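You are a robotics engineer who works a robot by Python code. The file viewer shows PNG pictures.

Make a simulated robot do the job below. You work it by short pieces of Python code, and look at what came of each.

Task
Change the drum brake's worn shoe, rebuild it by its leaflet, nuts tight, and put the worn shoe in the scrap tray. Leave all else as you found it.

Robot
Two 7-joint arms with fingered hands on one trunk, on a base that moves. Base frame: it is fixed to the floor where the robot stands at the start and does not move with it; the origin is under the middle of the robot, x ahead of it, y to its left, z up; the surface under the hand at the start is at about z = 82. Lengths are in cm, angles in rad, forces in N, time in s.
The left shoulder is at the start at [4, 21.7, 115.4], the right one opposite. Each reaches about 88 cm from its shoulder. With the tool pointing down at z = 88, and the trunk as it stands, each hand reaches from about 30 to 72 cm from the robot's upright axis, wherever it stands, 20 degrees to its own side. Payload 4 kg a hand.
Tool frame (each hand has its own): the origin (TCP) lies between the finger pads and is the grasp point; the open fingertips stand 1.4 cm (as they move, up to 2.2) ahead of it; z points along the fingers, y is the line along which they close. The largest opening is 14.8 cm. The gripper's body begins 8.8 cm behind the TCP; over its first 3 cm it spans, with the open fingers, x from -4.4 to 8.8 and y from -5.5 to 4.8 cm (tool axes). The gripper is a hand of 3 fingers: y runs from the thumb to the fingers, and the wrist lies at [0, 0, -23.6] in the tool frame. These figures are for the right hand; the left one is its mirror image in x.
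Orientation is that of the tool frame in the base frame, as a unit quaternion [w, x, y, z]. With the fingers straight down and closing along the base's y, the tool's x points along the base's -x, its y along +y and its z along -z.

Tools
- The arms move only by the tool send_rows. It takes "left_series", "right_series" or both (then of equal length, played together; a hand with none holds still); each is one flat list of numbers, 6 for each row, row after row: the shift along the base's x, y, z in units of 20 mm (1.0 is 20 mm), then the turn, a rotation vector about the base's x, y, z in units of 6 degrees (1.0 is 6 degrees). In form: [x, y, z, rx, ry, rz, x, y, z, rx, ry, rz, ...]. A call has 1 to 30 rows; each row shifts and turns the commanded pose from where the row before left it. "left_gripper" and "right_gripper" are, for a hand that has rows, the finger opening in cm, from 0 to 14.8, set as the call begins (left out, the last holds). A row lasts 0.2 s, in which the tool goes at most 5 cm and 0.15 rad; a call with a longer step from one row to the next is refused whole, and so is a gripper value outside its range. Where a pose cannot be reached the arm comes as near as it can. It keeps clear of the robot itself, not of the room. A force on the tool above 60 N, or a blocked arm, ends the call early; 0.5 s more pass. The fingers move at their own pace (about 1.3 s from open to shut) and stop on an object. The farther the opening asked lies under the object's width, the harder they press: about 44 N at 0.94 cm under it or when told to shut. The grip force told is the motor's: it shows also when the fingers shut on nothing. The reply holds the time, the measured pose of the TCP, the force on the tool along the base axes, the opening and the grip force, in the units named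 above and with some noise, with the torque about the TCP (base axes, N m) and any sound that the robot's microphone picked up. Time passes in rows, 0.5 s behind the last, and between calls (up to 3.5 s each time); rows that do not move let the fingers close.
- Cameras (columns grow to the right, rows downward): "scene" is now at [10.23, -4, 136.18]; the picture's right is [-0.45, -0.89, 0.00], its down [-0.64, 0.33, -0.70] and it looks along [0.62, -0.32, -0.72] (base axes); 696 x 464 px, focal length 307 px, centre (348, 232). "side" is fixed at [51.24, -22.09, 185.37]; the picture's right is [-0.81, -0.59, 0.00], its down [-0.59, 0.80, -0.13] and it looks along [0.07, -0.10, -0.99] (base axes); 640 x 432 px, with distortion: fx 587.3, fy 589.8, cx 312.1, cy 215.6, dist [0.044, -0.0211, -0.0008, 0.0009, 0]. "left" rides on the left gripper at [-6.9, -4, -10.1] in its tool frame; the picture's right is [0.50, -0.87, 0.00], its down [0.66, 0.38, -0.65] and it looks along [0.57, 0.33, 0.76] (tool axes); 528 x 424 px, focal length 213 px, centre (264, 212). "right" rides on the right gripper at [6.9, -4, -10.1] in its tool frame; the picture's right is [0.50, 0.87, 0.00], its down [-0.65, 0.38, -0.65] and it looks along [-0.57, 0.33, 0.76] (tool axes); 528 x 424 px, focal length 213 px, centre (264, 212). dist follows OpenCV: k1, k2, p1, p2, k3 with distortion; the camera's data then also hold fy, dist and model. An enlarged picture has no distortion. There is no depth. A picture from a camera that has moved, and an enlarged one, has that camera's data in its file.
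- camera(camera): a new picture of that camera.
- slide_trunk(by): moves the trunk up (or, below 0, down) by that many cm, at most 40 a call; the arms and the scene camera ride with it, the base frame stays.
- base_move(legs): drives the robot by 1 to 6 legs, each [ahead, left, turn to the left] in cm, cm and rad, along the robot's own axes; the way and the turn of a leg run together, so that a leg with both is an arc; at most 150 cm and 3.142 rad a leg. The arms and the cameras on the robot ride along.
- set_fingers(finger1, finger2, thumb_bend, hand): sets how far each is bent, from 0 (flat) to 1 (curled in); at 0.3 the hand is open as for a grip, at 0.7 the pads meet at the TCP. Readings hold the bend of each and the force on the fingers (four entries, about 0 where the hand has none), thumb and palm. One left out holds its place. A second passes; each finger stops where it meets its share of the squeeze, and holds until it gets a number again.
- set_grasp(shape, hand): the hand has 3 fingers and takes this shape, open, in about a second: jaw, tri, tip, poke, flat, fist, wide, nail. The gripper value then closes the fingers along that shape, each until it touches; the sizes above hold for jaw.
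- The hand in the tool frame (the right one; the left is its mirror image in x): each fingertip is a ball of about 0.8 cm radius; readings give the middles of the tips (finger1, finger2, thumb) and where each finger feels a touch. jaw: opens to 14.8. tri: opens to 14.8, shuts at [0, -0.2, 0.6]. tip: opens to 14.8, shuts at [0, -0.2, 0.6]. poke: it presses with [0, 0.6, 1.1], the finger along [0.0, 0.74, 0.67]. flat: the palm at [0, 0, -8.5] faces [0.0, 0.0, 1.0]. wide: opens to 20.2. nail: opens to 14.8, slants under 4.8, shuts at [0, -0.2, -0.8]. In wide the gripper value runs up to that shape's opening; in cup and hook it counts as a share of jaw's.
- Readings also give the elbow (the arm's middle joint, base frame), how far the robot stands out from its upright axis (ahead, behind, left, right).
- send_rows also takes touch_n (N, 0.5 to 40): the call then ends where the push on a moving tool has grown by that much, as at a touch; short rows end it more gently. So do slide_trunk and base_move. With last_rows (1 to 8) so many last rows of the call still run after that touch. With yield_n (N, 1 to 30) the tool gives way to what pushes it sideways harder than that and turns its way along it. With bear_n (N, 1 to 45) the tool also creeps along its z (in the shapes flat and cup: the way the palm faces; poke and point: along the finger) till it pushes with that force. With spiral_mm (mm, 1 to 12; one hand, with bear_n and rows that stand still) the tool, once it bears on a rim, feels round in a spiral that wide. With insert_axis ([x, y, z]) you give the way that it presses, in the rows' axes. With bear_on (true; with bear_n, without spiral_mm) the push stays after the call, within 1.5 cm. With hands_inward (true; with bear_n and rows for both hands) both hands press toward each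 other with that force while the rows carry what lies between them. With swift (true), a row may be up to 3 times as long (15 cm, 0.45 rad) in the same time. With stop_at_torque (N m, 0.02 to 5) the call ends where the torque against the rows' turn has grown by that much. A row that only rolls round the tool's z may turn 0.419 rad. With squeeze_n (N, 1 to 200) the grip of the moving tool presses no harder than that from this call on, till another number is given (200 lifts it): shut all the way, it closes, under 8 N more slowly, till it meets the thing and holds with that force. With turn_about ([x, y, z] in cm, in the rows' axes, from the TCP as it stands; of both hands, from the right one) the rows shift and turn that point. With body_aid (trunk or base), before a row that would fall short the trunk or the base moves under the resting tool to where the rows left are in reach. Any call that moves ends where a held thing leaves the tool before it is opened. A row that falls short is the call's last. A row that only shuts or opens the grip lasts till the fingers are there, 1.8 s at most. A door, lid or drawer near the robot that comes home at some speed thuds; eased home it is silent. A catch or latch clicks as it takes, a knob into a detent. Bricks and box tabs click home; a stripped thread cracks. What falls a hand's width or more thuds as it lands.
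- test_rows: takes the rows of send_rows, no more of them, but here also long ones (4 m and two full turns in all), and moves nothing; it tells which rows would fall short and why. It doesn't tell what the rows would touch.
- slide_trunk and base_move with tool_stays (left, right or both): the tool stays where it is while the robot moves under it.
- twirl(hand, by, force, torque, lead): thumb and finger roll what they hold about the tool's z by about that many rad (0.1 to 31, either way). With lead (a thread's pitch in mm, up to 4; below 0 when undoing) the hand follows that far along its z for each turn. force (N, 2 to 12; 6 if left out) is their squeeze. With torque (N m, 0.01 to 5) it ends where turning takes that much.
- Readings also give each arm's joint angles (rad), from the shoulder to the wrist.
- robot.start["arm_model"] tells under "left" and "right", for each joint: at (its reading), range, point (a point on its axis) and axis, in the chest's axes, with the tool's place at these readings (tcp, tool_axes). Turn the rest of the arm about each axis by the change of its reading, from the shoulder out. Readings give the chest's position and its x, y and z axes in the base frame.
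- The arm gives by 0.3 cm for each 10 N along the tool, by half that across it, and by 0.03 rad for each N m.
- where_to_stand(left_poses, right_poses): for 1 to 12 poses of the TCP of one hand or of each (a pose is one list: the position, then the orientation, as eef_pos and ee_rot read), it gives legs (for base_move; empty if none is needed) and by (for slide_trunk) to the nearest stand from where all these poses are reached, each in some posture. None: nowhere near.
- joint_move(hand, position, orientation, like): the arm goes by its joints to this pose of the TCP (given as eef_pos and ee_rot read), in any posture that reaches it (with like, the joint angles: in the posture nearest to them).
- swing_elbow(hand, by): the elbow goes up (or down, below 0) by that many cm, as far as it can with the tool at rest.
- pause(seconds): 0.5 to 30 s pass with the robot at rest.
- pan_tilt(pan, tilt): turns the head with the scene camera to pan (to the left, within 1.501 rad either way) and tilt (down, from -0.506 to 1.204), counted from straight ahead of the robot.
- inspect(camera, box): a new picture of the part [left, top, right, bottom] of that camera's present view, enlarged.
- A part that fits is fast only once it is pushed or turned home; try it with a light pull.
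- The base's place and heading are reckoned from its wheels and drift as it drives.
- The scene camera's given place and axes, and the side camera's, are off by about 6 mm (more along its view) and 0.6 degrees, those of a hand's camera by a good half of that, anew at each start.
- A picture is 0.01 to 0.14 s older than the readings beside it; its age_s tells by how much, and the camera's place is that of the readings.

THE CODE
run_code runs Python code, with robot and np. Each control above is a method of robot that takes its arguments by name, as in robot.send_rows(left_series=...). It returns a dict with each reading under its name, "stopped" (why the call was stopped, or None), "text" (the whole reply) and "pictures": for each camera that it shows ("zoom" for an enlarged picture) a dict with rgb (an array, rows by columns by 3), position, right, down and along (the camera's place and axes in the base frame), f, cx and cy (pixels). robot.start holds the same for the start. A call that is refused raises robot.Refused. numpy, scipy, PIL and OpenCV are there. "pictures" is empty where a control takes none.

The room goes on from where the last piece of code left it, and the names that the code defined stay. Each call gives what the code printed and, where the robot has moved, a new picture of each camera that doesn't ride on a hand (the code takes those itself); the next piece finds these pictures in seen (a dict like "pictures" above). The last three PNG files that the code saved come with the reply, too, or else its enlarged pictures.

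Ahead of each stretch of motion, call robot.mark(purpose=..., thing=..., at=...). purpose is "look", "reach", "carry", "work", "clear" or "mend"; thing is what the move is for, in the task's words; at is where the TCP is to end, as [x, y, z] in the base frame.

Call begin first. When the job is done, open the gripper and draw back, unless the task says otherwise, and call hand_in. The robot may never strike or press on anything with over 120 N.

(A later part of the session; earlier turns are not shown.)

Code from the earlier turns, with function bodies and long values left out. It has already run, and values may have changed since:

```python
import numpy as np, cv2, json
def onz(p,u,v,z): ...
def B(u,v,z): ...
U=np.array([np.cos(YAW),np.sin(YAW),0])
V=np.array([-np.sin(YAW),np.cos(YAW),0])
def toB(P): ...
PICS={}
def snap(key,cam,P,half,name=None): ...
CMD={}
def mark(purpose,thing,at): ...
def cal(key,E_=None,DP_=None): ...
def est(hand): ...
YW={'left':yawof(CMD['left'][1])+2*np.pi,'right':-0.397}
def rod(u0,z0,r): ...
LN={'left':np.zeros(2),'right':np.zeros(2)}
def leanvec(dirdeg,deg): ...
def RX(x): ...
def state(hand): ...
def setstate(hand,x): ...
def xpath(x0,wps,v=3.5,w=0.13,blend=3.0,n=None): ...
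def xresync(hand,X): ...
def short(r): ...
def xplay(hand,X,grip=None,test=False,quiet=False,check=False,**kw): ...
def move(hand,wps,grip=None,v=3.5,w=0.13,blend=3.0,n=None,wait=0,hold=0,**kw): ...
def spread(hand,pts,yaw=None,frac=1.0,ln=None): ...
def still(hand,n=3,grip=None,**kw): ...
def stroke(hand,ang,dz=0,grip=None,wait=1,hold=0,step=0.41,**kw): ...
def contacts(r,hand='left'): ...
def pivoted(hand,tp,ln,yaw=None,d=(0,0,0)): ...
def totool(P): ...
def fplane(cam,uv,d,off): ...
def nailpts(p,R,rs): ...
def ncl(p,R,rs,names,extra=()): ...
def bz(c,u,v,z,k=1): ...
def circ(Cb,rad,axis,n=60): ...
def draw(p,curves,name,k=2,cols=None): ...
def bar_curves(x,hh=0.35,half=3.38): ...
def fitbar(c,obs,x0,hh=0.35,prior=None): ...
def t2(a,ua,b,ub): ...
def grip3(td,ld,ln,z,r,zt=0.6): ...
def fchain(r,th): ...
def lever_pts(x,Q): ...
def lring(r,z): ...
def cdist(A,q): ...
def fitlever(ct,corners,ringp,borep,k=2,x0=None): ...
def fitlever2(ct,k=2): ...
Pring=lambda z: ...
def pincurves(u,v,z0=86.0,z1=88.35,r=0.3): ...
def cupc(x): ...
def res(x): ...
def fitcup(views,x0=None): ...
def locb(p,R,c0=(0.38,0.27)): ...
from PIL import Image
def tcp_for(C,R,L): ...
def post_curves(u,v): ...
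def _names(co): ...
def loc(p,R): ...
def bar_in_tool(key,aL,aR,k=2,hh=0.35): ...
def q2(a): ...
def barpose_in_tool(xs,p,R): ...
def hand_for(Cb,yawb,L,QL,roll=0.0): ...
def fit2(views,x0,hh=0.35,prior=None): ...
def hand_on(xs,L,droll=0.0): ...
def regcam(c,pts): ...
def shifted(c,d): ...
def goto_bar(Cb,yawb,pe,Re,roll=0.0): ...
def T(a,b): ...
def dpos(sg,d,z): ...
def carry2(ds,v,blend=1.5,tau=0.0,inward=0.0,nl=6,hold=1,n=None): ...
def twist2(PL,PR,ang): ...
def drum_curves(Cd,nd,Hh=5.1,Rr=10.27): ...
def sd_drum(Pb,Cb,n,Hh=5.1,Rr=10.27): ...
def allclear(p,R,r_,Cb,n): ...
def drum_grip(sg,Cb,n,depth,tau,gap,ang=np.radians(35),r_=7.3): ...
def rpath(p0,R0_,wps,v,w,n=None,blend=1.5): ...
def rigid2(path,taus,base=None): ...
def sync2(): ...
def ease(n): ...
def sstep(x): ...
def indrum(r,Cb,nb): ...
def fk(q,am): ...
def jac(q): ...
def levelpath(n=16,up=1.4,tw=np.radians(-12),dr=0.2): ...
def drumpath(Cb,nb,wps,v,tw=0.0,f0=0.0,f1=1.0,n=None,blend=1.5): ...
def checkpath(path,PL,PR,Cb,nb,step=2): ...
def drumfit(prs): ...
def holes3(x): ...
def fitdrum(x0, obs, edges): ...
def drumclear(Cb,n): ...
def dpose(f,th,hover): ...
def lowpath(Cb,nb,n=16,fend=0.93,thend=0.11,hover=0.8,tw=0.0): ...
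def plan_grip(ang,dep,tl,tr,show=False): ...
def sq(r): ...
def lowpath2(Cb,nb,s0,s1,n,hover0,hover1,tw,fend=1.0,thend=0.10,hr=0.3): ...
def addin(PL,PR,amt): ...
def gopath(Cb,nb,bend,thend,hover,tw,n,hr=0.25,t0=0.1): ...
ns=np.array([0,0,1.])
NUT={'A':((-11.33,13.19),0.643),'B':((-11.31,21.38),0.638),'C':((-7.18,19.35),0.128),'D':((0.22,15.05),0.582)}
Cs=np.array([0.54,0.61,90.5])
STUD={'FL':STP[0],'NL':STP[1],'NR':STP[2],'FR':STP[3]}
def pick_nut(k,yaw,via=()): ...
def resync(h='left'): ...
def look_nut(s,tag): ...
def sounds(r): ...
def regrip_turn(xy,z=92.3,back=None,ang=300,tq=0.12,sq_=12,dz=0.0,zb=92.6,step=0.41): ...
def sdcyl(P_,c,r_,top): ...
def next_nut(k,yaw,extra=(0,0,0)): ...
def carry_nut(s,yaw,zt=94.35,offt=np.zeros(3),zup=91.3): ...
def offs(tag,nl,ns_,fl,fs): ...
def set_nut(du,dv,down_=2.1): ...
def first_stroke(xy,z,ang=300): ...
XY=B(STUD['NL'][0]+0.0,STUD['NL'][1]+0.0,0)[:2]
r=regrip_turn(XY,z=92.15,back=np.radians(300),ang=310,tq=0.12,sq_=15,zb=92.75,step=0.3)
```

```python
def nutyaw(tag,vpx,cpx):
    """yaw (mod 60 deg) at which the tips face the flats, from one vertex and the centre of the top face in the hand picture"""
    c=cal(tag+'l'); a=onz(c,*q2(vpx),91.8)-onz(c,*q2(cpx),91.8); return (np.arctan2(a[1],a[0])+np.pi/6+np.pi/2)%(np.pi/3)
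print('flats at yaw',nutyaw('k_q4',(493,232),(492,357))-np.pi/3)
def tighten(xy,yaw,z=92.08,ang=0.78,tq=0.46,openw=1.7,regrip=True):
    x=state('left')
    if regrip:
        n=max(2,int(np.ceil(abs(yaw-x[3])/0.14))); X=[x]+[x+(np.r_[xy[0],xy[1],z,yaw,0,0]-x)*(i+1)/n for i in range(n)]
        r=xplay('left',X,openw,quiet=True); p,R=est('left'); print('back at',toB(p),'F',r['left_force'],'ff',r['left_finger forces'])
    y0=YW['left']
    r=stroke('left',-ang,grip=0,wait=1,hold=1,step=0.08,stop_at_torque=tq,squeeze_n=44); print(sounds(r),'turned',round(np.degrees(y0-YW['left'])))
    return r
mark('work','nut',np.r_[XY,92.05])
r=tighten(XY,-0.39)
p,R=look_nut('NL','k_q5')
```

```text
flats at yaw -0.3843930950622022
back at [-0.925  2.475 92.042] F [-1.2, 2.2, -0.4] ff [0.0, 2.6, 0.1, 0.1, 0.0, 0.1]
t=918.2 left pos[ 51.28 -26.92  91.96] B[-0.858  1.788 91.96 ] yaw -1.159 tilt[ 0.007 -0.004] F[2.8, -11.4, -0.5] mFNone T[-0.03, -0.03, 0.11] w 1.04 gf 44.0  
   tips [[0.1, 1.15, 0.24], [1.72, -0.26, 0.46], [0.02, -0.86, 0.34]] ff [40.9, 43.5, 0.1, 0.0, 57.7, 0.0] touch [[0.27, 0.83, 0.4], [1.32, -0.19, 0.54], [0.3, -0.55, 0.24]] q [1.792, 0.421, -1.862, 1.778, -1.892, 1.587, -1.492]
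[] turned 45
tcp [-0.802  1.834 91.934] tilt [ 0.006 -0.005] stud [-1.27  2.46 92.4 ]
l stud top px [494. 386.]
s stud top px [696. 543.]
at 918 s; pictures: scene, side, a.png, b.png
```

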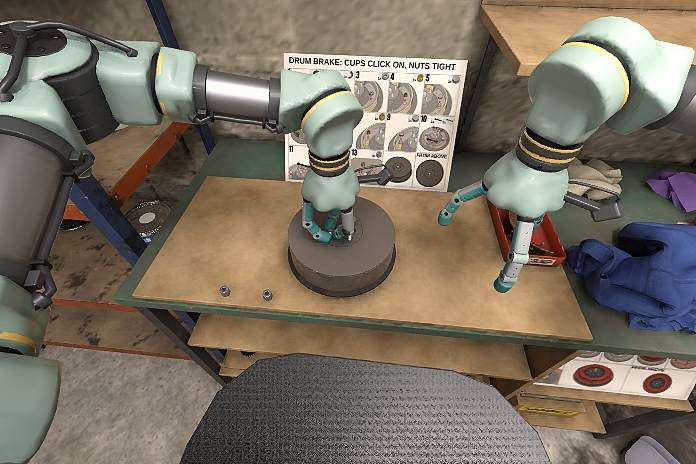

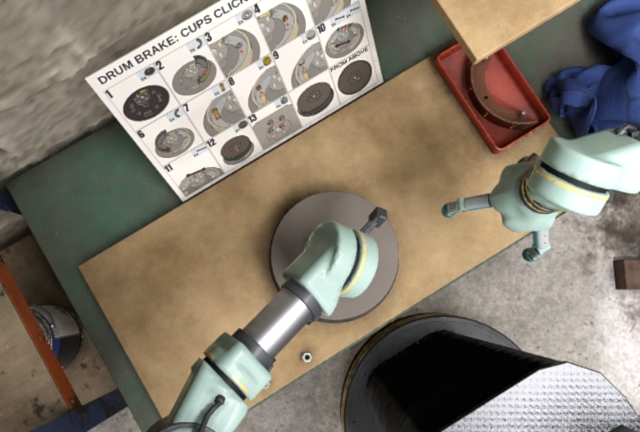

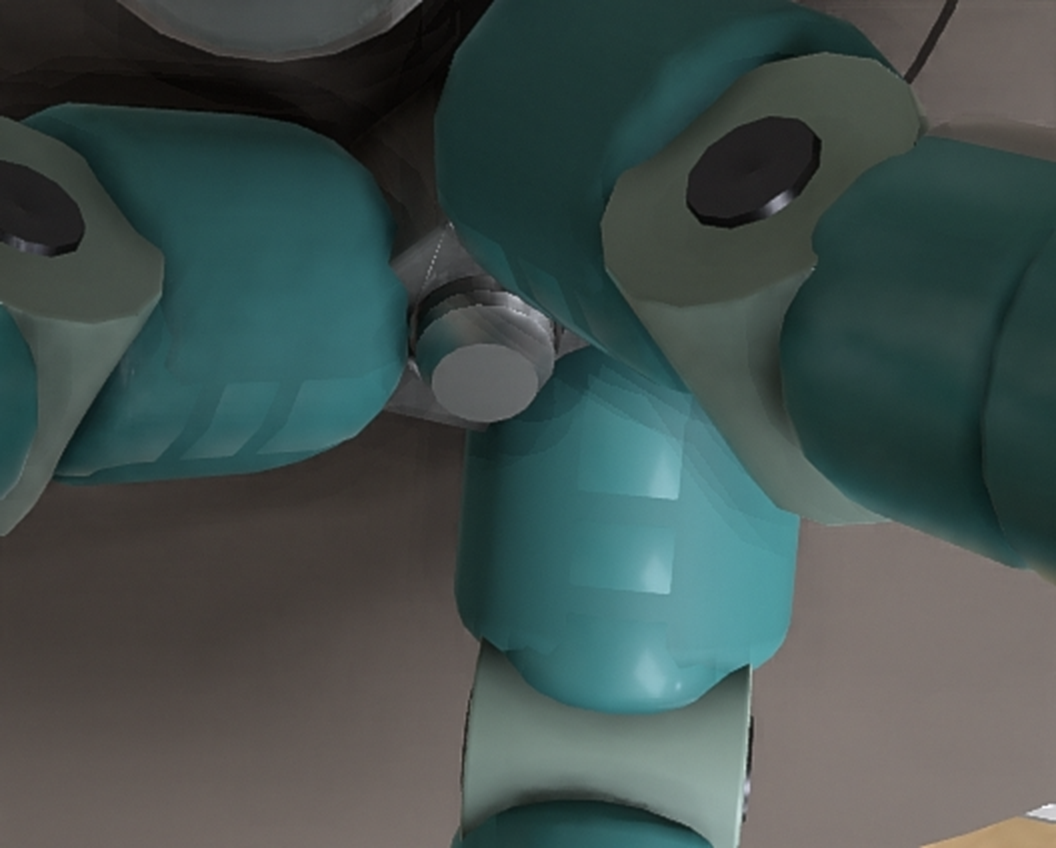

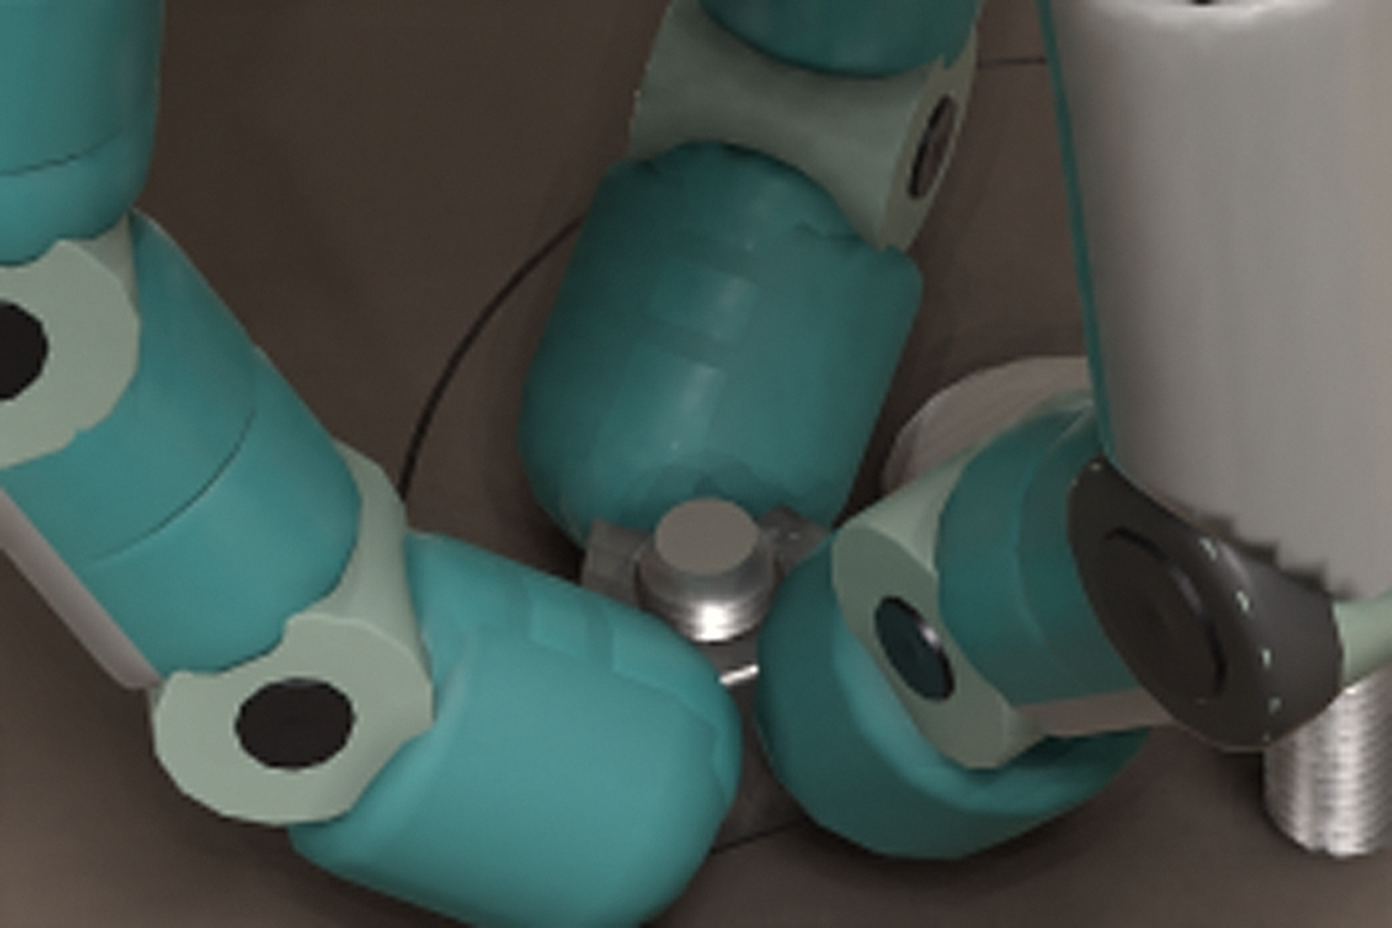

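```python
print('flats at yaw',nutyaw('k_q5',(452,225),(485,350))-np.pi/3)
x=state('left'); mark('mend','nut',np.r_[XY,92.1])
tg=np.r_[x[:2]-0.2*U[:2],92.45,-0.44,0,0]
r=xplay('left',[x]+[x+(tg-x)*(i+1)/5 for i in range(5)],1.9)
p,R=resync(); print(toB(p),YW['left'],LN['left'])
p,R=look_nut('NL','k_q6')
```

```text
flats at yaw -0.42988157123934345
t=922.2 left pos[ 51.16 -26.35  92.52] B[-1.185  2.271 92.52 ] yaw -0.429 tilt[0.001 0.006] F[-0.3, -0.9, 0.5] mFNone T[-0.02, -0.01, -0.01] w 1.94 gf 0.3  
   tips [[-1.48, 0.87, 0.55], [1.44, 0.98, 0.64], [0.05, -1.84, 0.57]] ff [0.0, 0.0, 0.0, 0.0, 0.0, 0.1] touch None q [1.765, 0.429, -1.803, 1.775, -1.936, 1.669, -0.794]
[-1.219  2.306 92.546] -0.42903437740253075 [ 0.005 -0.001]
tcp [-1.219  2.306 92.546] tilt [0.001 0.005] stud [-1.27  2.46 92.4 ]
l stud top px [516. 408.]
s stud top px [695. 564.]
at 922 s; pictures: scene, side, a.png, b.png
```

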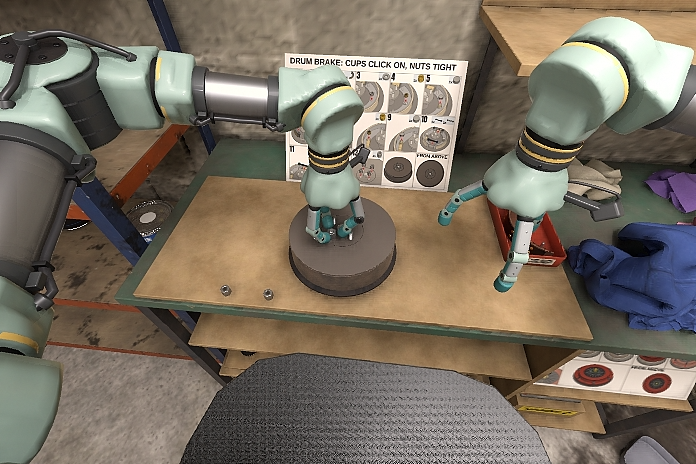

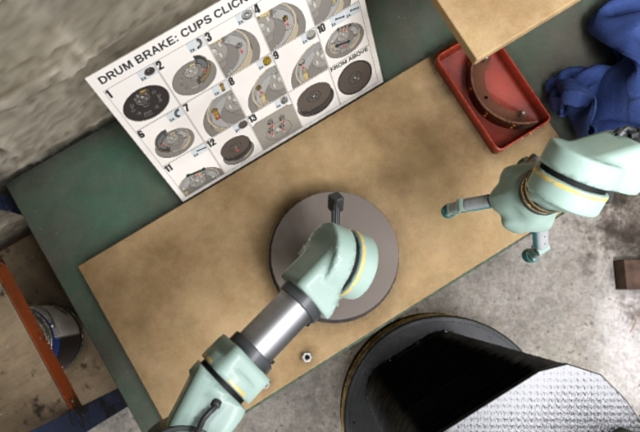

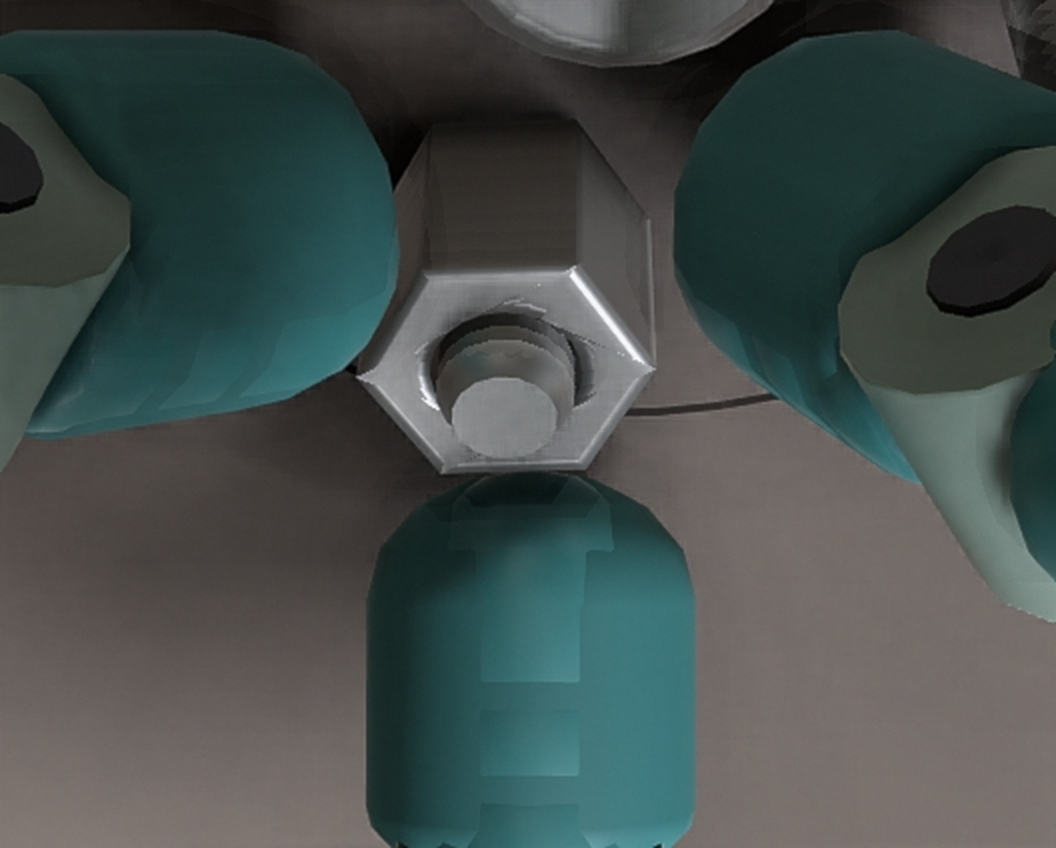

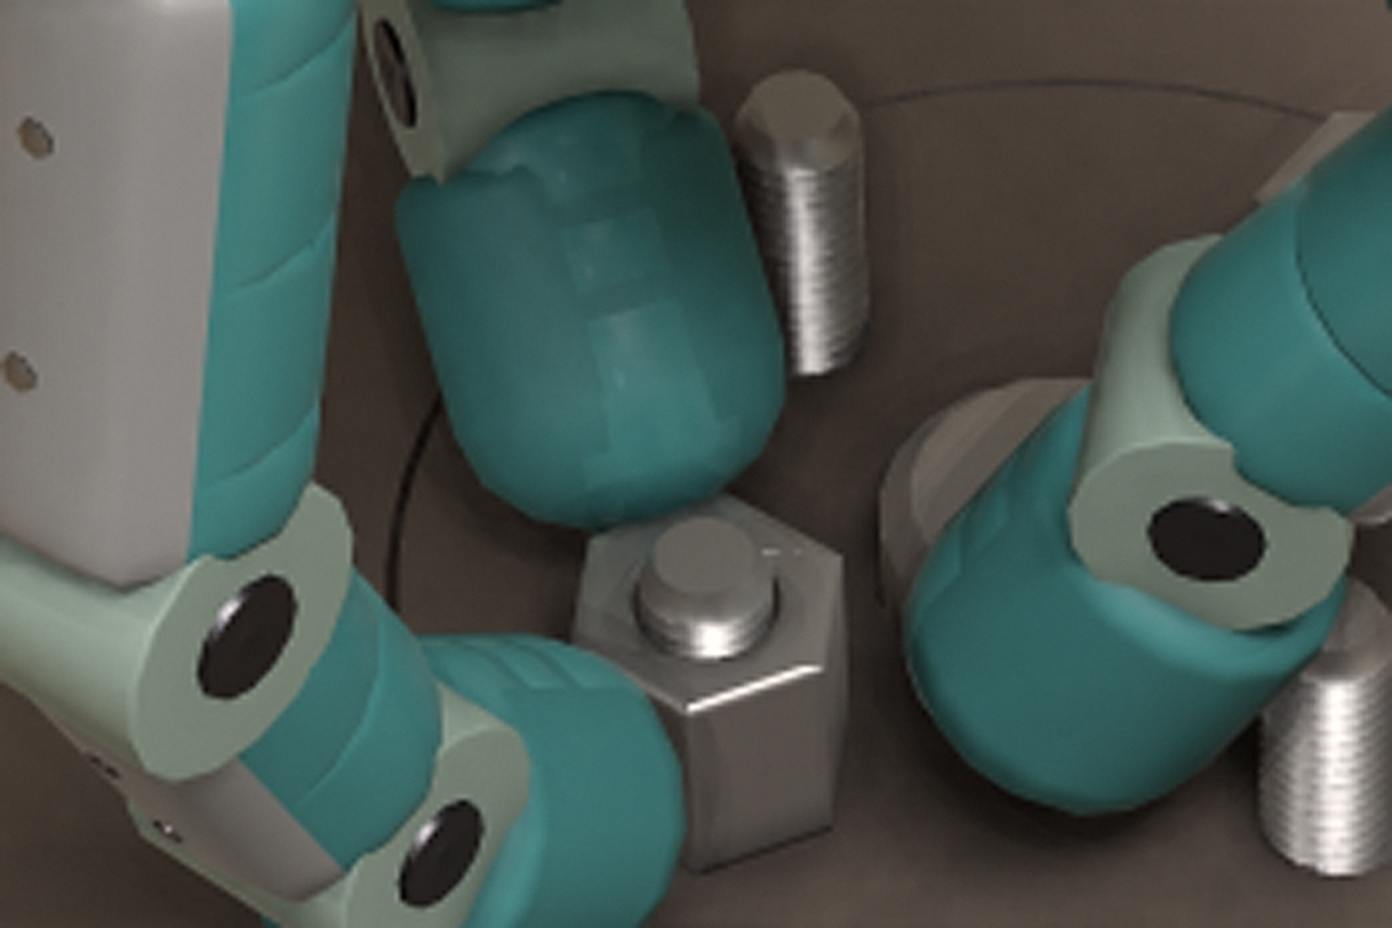

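```python
tg=B(STUD['NL'][0],STUD['NL'][1]+0.02,91.98)
mark('work','nut',tg)
x=state('left'); t6=np.r_[tg,-0.42,0,0]
r=xplay('left',[np.r_[t6[:2],x[2]-0.1,t6[3:]],np.r_[t6[:2],x[2]-0.35,t6[3:]],t6],1.6,quiet=True)
p,R=est('left'); print('at',toB(p),r['left_force'],r['left_finger forces'])
r=stroke('left',-0.1,grip=0,wait=1,hold=0,step=0.1,squeeze_n=15)
p,R=look_nut('NL','k_q7')
```

```text
at [-1.249  2.444 91.828] [0.0, -0.1, 0.0] [0.1, 0.0, 0.0, 0.0, 0.0, 0.1]
t=925.3 left pos[ 51.21 -26.29  91.81] B[-1.161  2.345 91.81 ] yaw -0.518 tilt[ 0.003 -0.003] F[1.2, -1.2, 0.3] mFNone T[0.01, -0.02, 0.05] w 1.03 gf 15.6  
   tips [[-1.15, 0.73, 0.63], [1.14, 0.48, 0.47], [0.06, -1.21, 0.55]] ff [13.1, 13.3, 0.0, 0.0, 14.9, 0.0] touch [[-0.72, 0.37, 0.57], [0.62, 0.29, 0.49], [0.05, -0.75, 0.61]] q [1.756, 0.438, -1.813, 1.791, -1.943, 1.642, -0.864]
tcp [-1.227  2.452 91.81 ] tilt [ 0.004 -0.003] stud [-1.27  2.46 92.4 ]
l stud top px [503. 405.]
s stud top px [721. 567.]
at 925 s; pictures: scene, side, a.png, b.png
```

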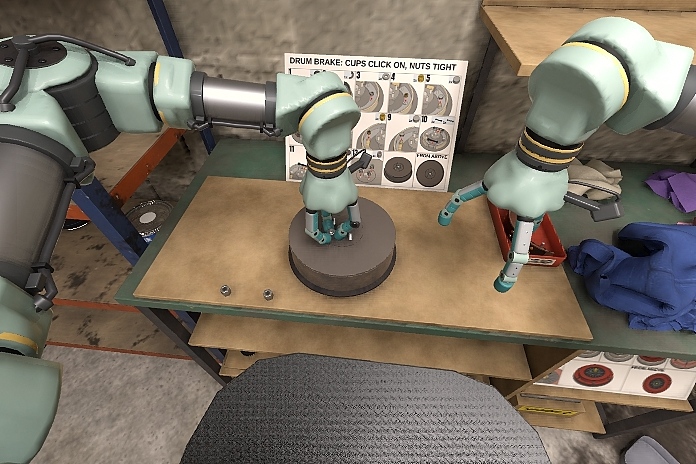

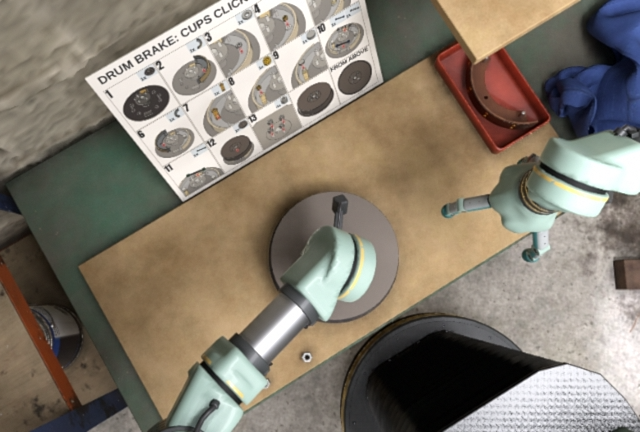

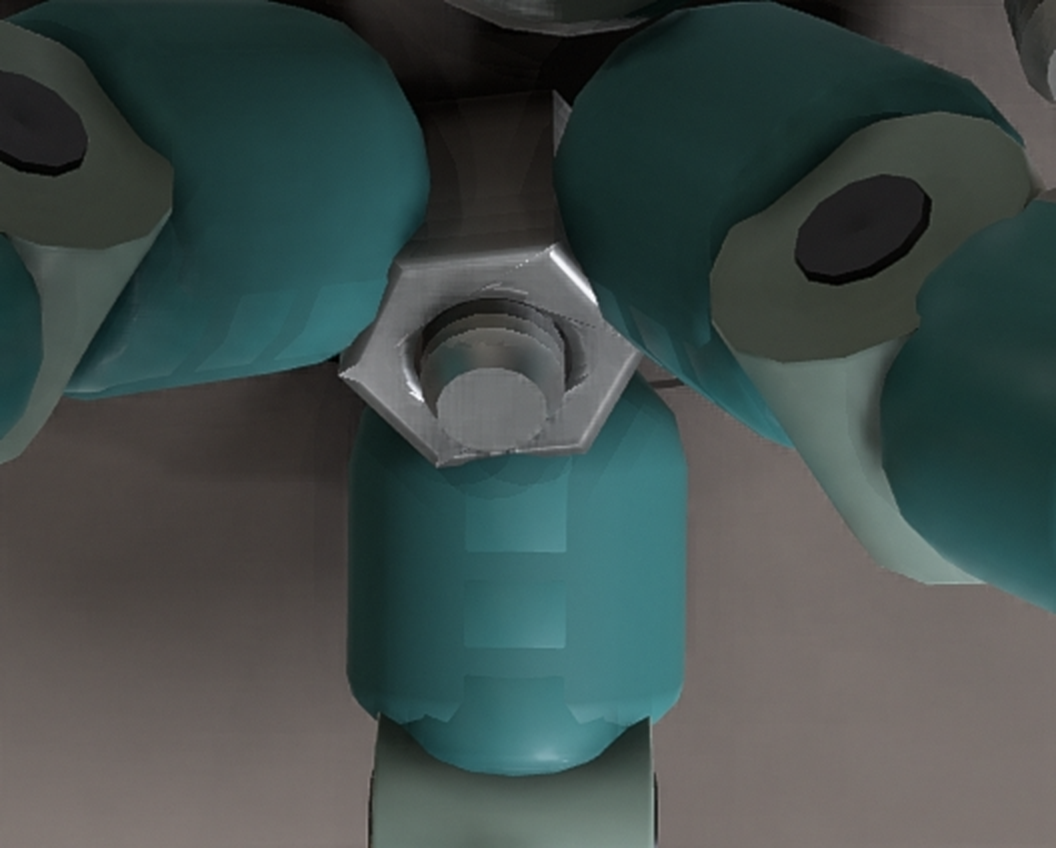

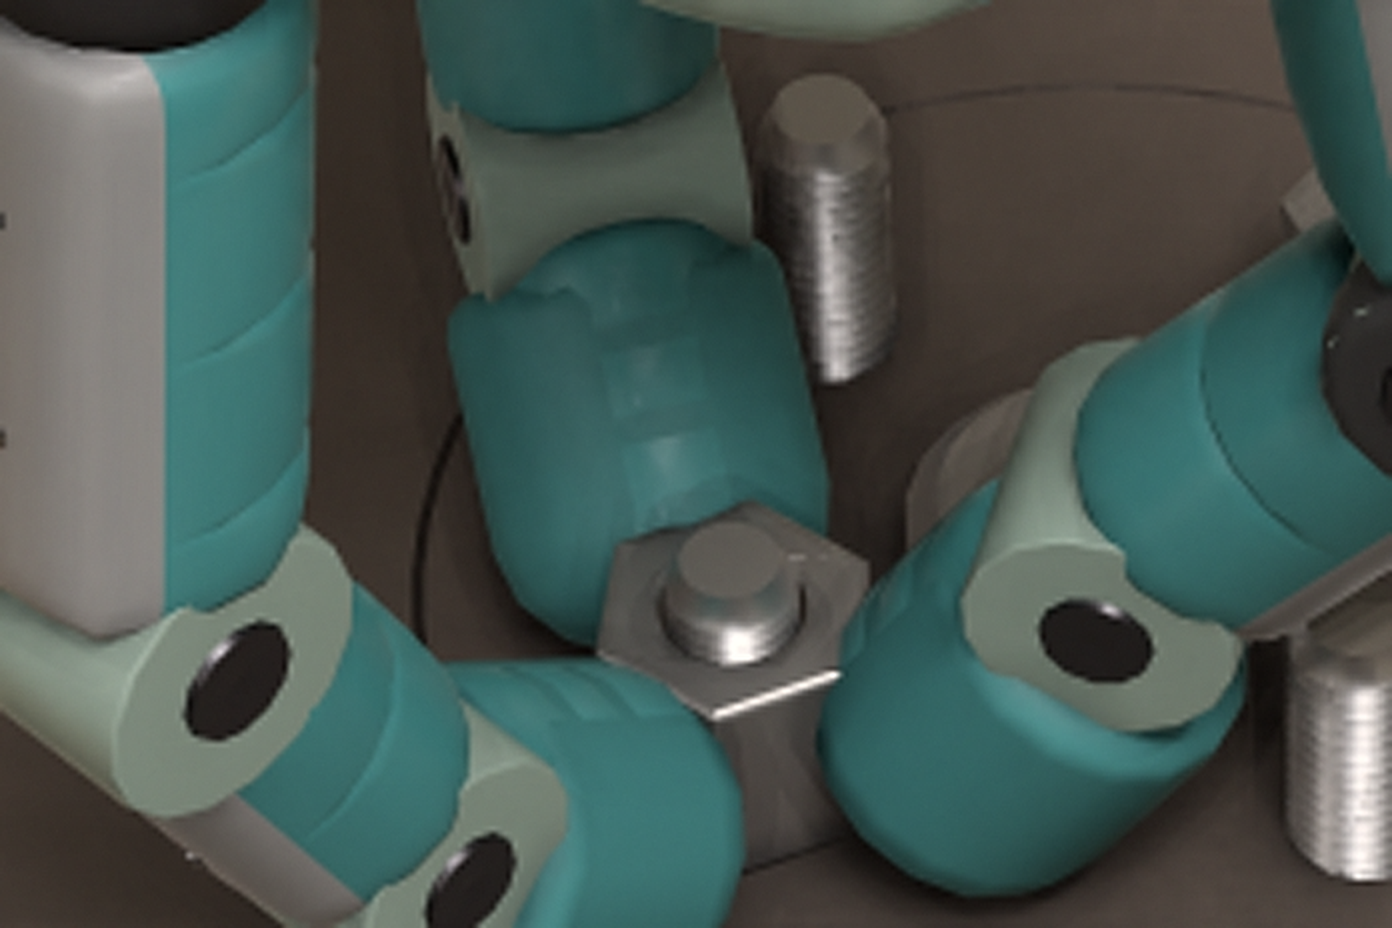

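```python
r=stroke('left',-0.12,grip=0,wait=1,step=0.06,squeeze_n=26)
r=stroke('left',-0.2,grip=0,wait=1,step=0.07,squeeze_n=40); print(sounds(r))
p,R=look_nut('NL','k_q8')
```

```text
t=926.5 left pos[ 51.21 -26.21  91.78] B[-1.191  2.419 91.78 ] yaw -0.639 tilt[-0.001 -0.002] F[2.4, -4.1, -0.4] mFNone T[-0.05, -0.01, 0.15] w 1.08 gf 26.1  
   tips [[-0.88, 0.83, 0.54], [1.22, 0.34, 0.42], [-0.02, -1.2, 0.48]] ff [22.7, 24.3, 0.1, 0.0, 27.6, 0.0] touch [[-0.62, 0.46, 0.56], [0.67, 0.34, 0.46], [0.18, -0.73, 0.48]] q [1.765, 0.438, -1.824, 1.789, -1.929, 1.63, -0.983]
t=927.8 left pos[ 51.24 -26.25  91.75] B[-1.148  2.394 91.75 ] yaw -0.825 tilt[ 0.001 -0.007] F[1.9, -4.3, 0.4] mFNone T[-0.11, -0.09, 0.42] w 1.08 gf 39.6  
   tips [[-0.61, 0.96, 0.35], [1.32, 0.24, 0.56], [-0.02, -1.2, 0.48]] ff [42.8, 39.2, 0.0, 0.0, 45.2, 0.0] touch [[-0.38, 0.53, 0.41], [0.78, 0.23, 0.49], [0.24, -0.79, 0.5]] q [1.775, 0.436, -1.841, 1.789, -1.913, 1.607, -1.164]
[]
tcp [-1.173  2.414 91.803] tilt [ 0.002 -0.007] stud [-1.27  2.46 92.4 ]
l stud top px [509. 403.]
s stud top px [714. 538.]
at 928 s; pictures: scene, side, a.png, b.png
```

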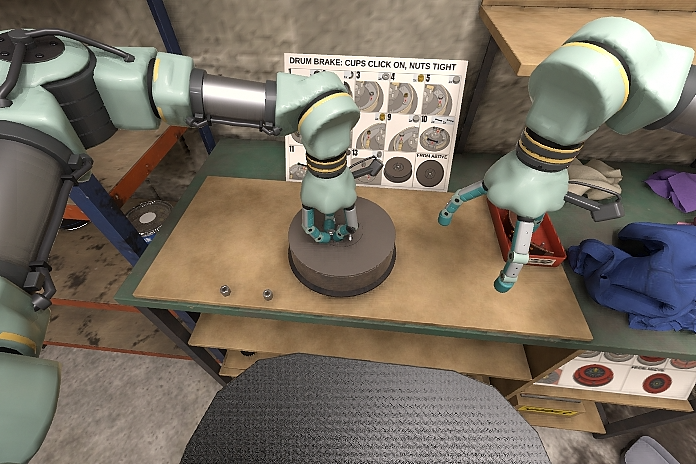

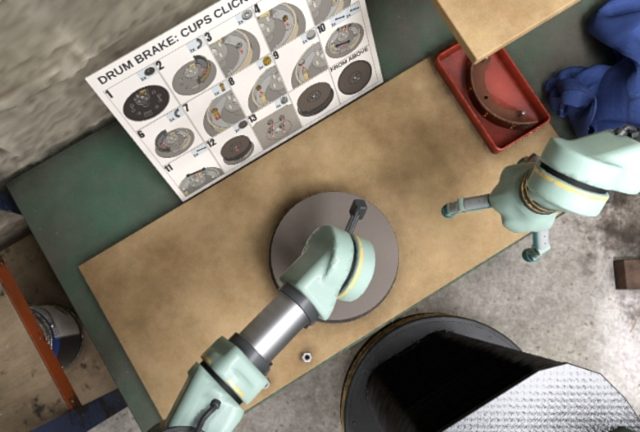

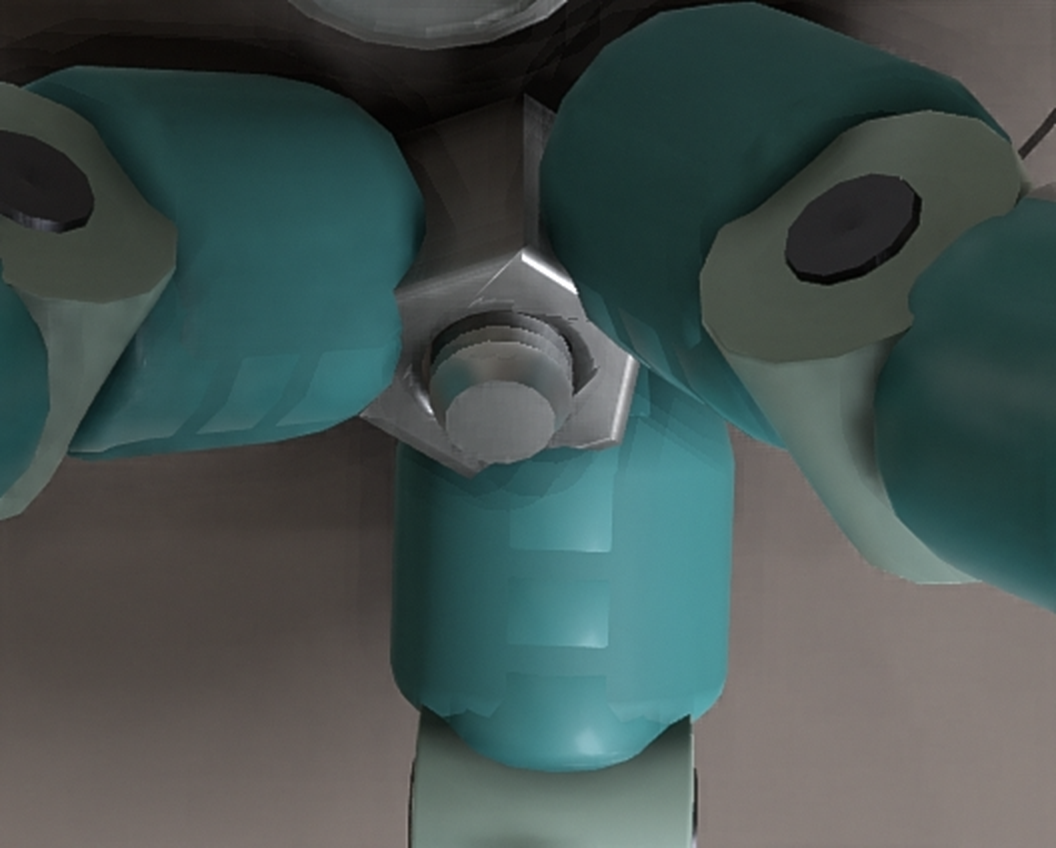

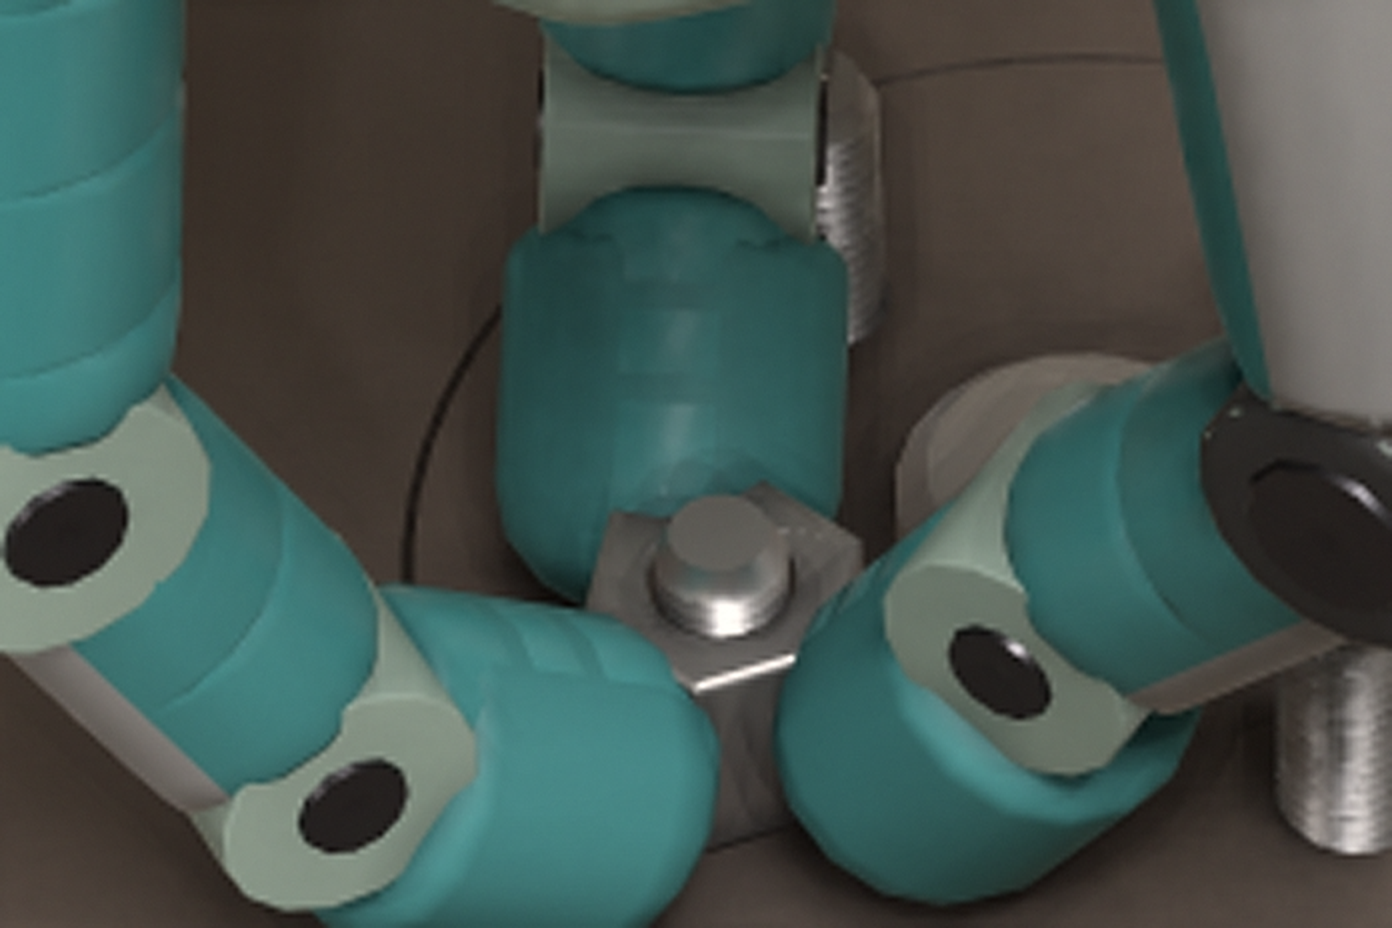

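```python
print('flats at yaw',nutyaw('k_q8',(523,250),(502,374))-np.pi/3)
r=stroke('left',-0.1,grip=0,wait=0,hold=1,step=0.05,squeeze_n=44); print(sounds(r))
p,R=look_nut('NL','k_q9')
```

```text
flats at yaw -0.4296721312323407
t=929.1 left pos[ 51.25 -26.25  91.78] B[-1.139  2.397 91.78 ] yaw -0.920 tilt[ 0.011 -0.01 ] F[0.8, -4.0, -0.1] mFNone T[-0.26, -0.28, 0.63] w 1.08 gf 44.2  
   tips [[-0.65, 1.05, 0.45], [1.32, 0.24, 0.56], [-0.02, -1.2, 0.48]] ff [63.5, 43.1, 0.1, 0.0, 51.1, 0.0] touch [[-0.25, 0.63, 0.37], [0.81, 0.19, 0.59], [0.22, -0.81, 0.5]] q [1.782, 0.435, -1.85, 1.794, -1.913, 1.595, -1.246]
[]
tcp [-1.098  2.394 91.807] tilt [ 0.01 -0.01] stud [-1.27  2.46 92.4 ]
l stud top px [509. 387.]
s stud top px [719. 566.]
at 929 s; pictures: scene, side, a.png, b.png
```

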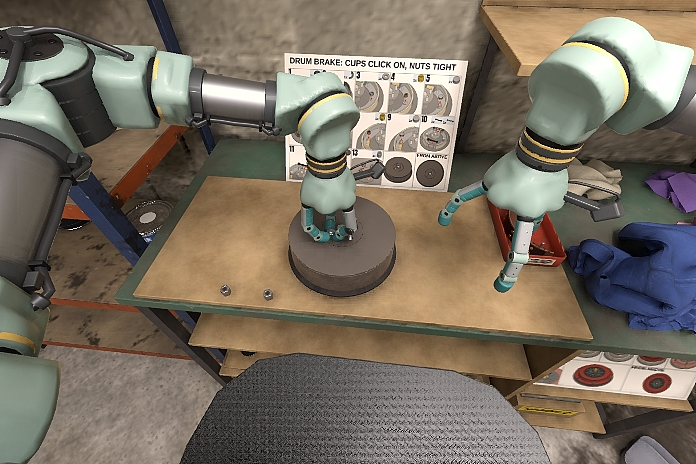

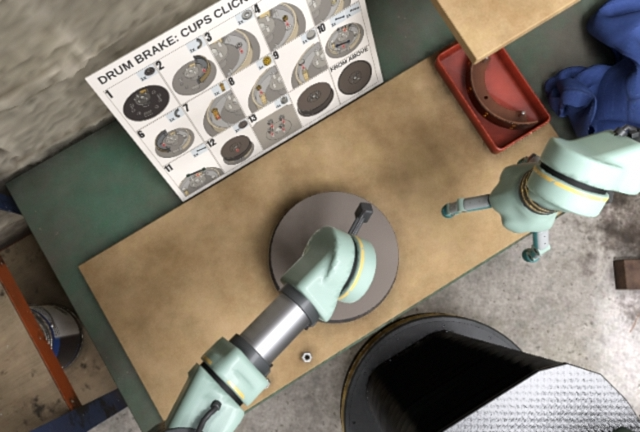

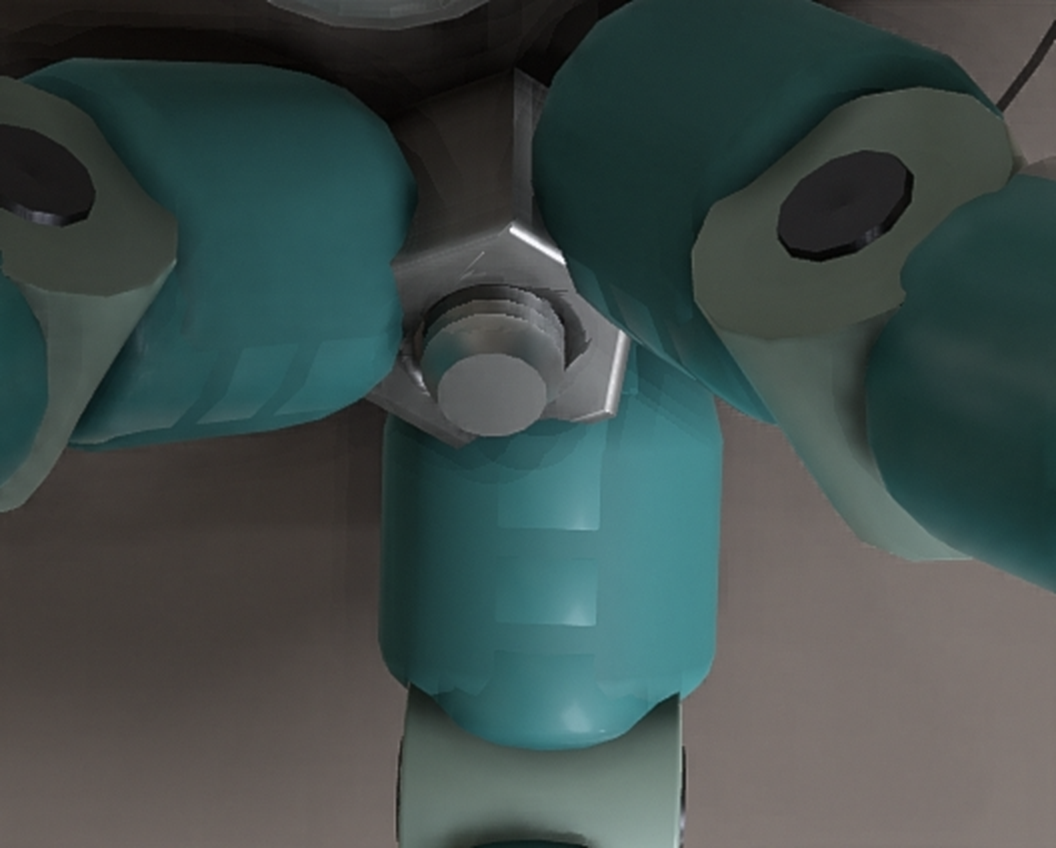

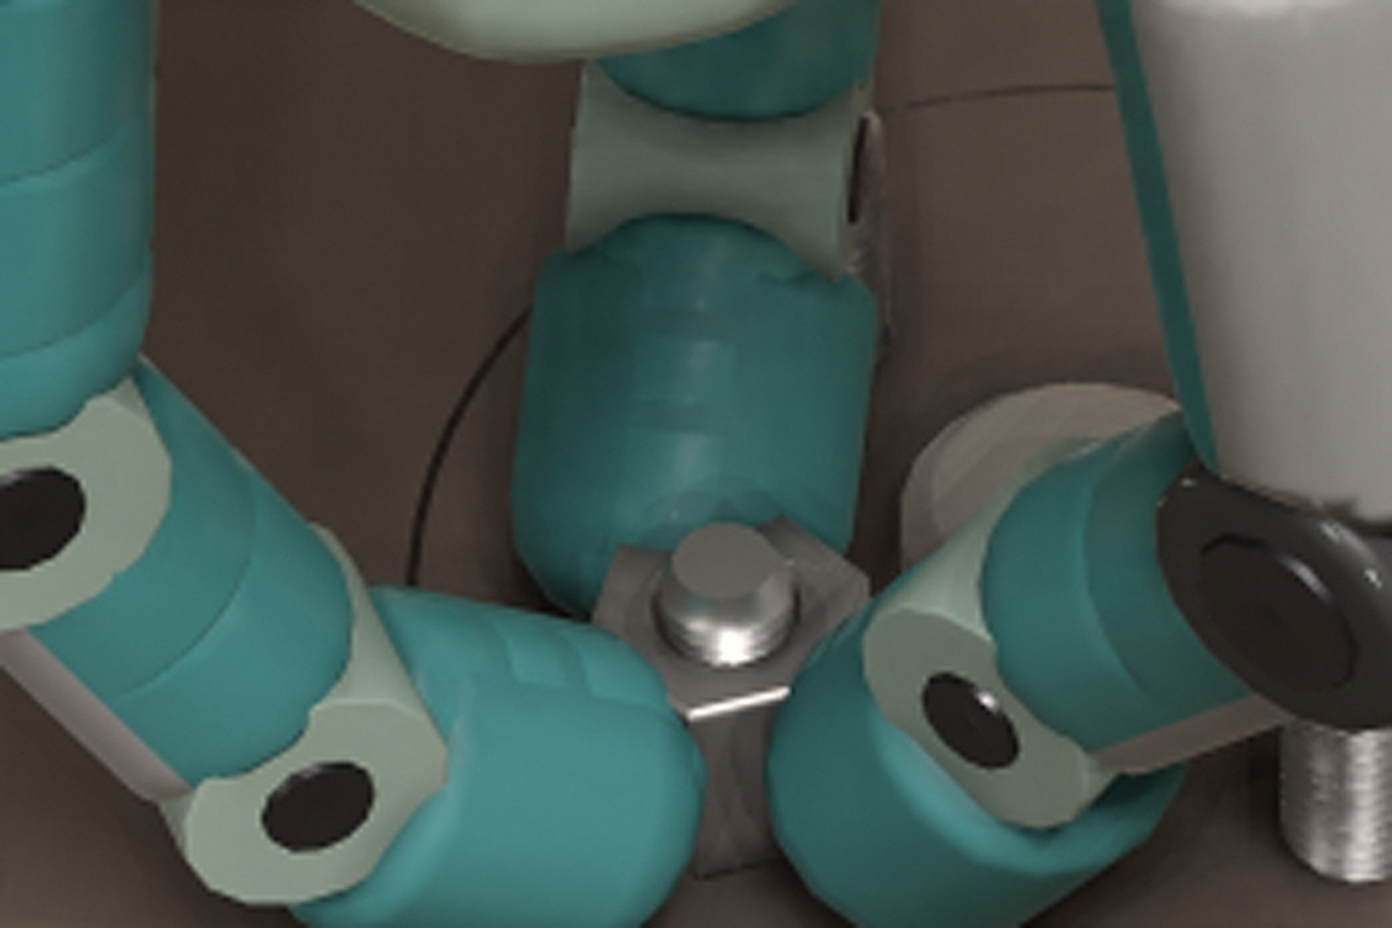

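```python
print('flats at yaw',nutyaw('k_q9',(511,222),(494,347))-np.pi/3)
def next_nut(k,yaw,unwind=0.25):
    (u,v),_=NUT[k]; t=B(u,v,84.9); x=state('left'); p=x[:3]
    mark('clear','nut',p+[0,0,2.5])
    X=[x+[0,0,0,unwind*0.5,0,0],x+[0,0,0.1,unwind,0,0],x+[0,0,0.6,unwind,0,0],x+[0,0,1.5,unwind,0,0],x+[0,0,2.4,unwind,0,0]]
    r=xplay('left',X,1.75,quiet=True); print('lifted',r['left_force'],r['stopped'])
    p,R=resync(); y0=YW['left']
    mark('reach','nut',t)
    pts=[np.r_[p[:2],95.0]+0.15*(np.r_[t[:2]-p[:2],0]),np.r_[t[:2],94.0]-0.15*(np.r_[t[:2]-p[:2],0]),t+[0,0,4.0]]
    L=np.cumsum([np.linalg.norm(b-a) for a,b in zip([p]+pts[:-1],pts)]); L/=L[-1]
    wps=[(q,y0+(yaw-y0)*f,(0,0)) for q,f in zip(pts,L)]+[(t+[0,0,1.5],yaw)]
    X=xpath(state('left'),wps,v=[3,3,3,1.3],w=0.143,blend=2.0)
    print(len(X),'rows; drum clearance',min(min(allclear(x[:3],RX(x),2.1,Cs,ns)['drum']) for x in X))
    r=xplay('left',X,2.6,check=True,quiet=True)
    p,R=resync(); print('above',toB(p),'tilt',R[:2,2].round(3),'w',r['left_grip_width'])
    r=move('left',[(t,yaw,(0,0))],v=0.45,touch_n=3)
    if r['stopped']: return r
    return still('left',1,grip=0,squeeze_n=10)
r=next_nut('A',0.643+np.pi/3)
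contacts(r)
p,R=est('left'); snap('k_e1','left',p-[0,0,0.5],60,'a.png'); snap('k_e2','scene',B(0.5,0.6,91.5),22)
im=Image.fromarray(PICS['k_e2']['rgb']); im.resize((im.width*2,im.height*2),Image.LANCZOS).save('b.png')
im=Image.fromarray(PICS['s1']['rgb']); im.resize((im.width*2,im.height*2),Image.LANCZOS).save('c.png')
```

```text
flats at yaw -0.49809732180888644
lifted [0.4, 0.5, -0.6] None
21 rows; drum clearance 2.37
above [-11.31   13.18   86.459] tilt [0.    0.001] w 2.56
t=937.6 left pos[ 46.02 -12.64  84.86] B[-11.119  13.027  84.86 ] yaw 1.687 tilt[ 0. -0.] F[0.3, -0.1, 0.7] mFNone T[0.0, -0.01, 0.0] w 2.56 gf 0.0  
   tips [[-1.8, 1.08, 0.61], [1.92, 1.1, 0.61], [-0.02, -2.12, 0.55]] ff [0.1, 0.1, 0.1, 0.0, 0.0, 0.1] touch None q [1.436, 0.817, -1.637, 2.238, -2.316, 1.812, 1.377]
t=938.9 left pos[ 46.03 -12.63  84.84] B[-11.113  13.04   84.84 ] yaw 1.687 tilt[ 0. -0.] F[0.1, -0.1, -0.6] mF[0.01, -0.01, 0.0] T[0.01, -0.01, 0.02] w 1.17 gf 10.2  
   tips [[-1.09, 0.54, 0.55], [1.2, 0.69, 0.39], [0.02, -1.26, 0.51]] ff [8.9, 8.3, 0.0, 0.0, 9.0, 0.0] touch [[-0.61, 0.37, 0.6], [0.76, 0.39, 0.48], [-0.05, -0.56, 0.49]] q [1.436, 0.817, -1.637, 2.238, -2.316, 1.812, 1.379]
t 938.9 tcp [-11.113  13.04   84.84 ] mF [0.01, -0.01, 0.0] ff [8.9, 8.3, 0.0, 0.0, 9.0, 0.0] bend [0.68, 0.67, 0.67] w 1.17 
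   tip [-12.112  13.735  84.29 ] touch [-11.732  13.396  84.24 ] dir [ 0.38  -0.339 -0.05 ] below 6
   tip [-11.139  11.656  84.45 ] touch [-11.089  12.186  84.36 ] dir [ 0.051  0.53  -0.09 ] below 10
   tip [-10.    13.63  84.33] touch [-10.647  13.354  84.35 ] dir [-0.647 -0.276  0.02 ] below -2
at 939 s; pictures: scene, side, a.png, b.png, c.png
```

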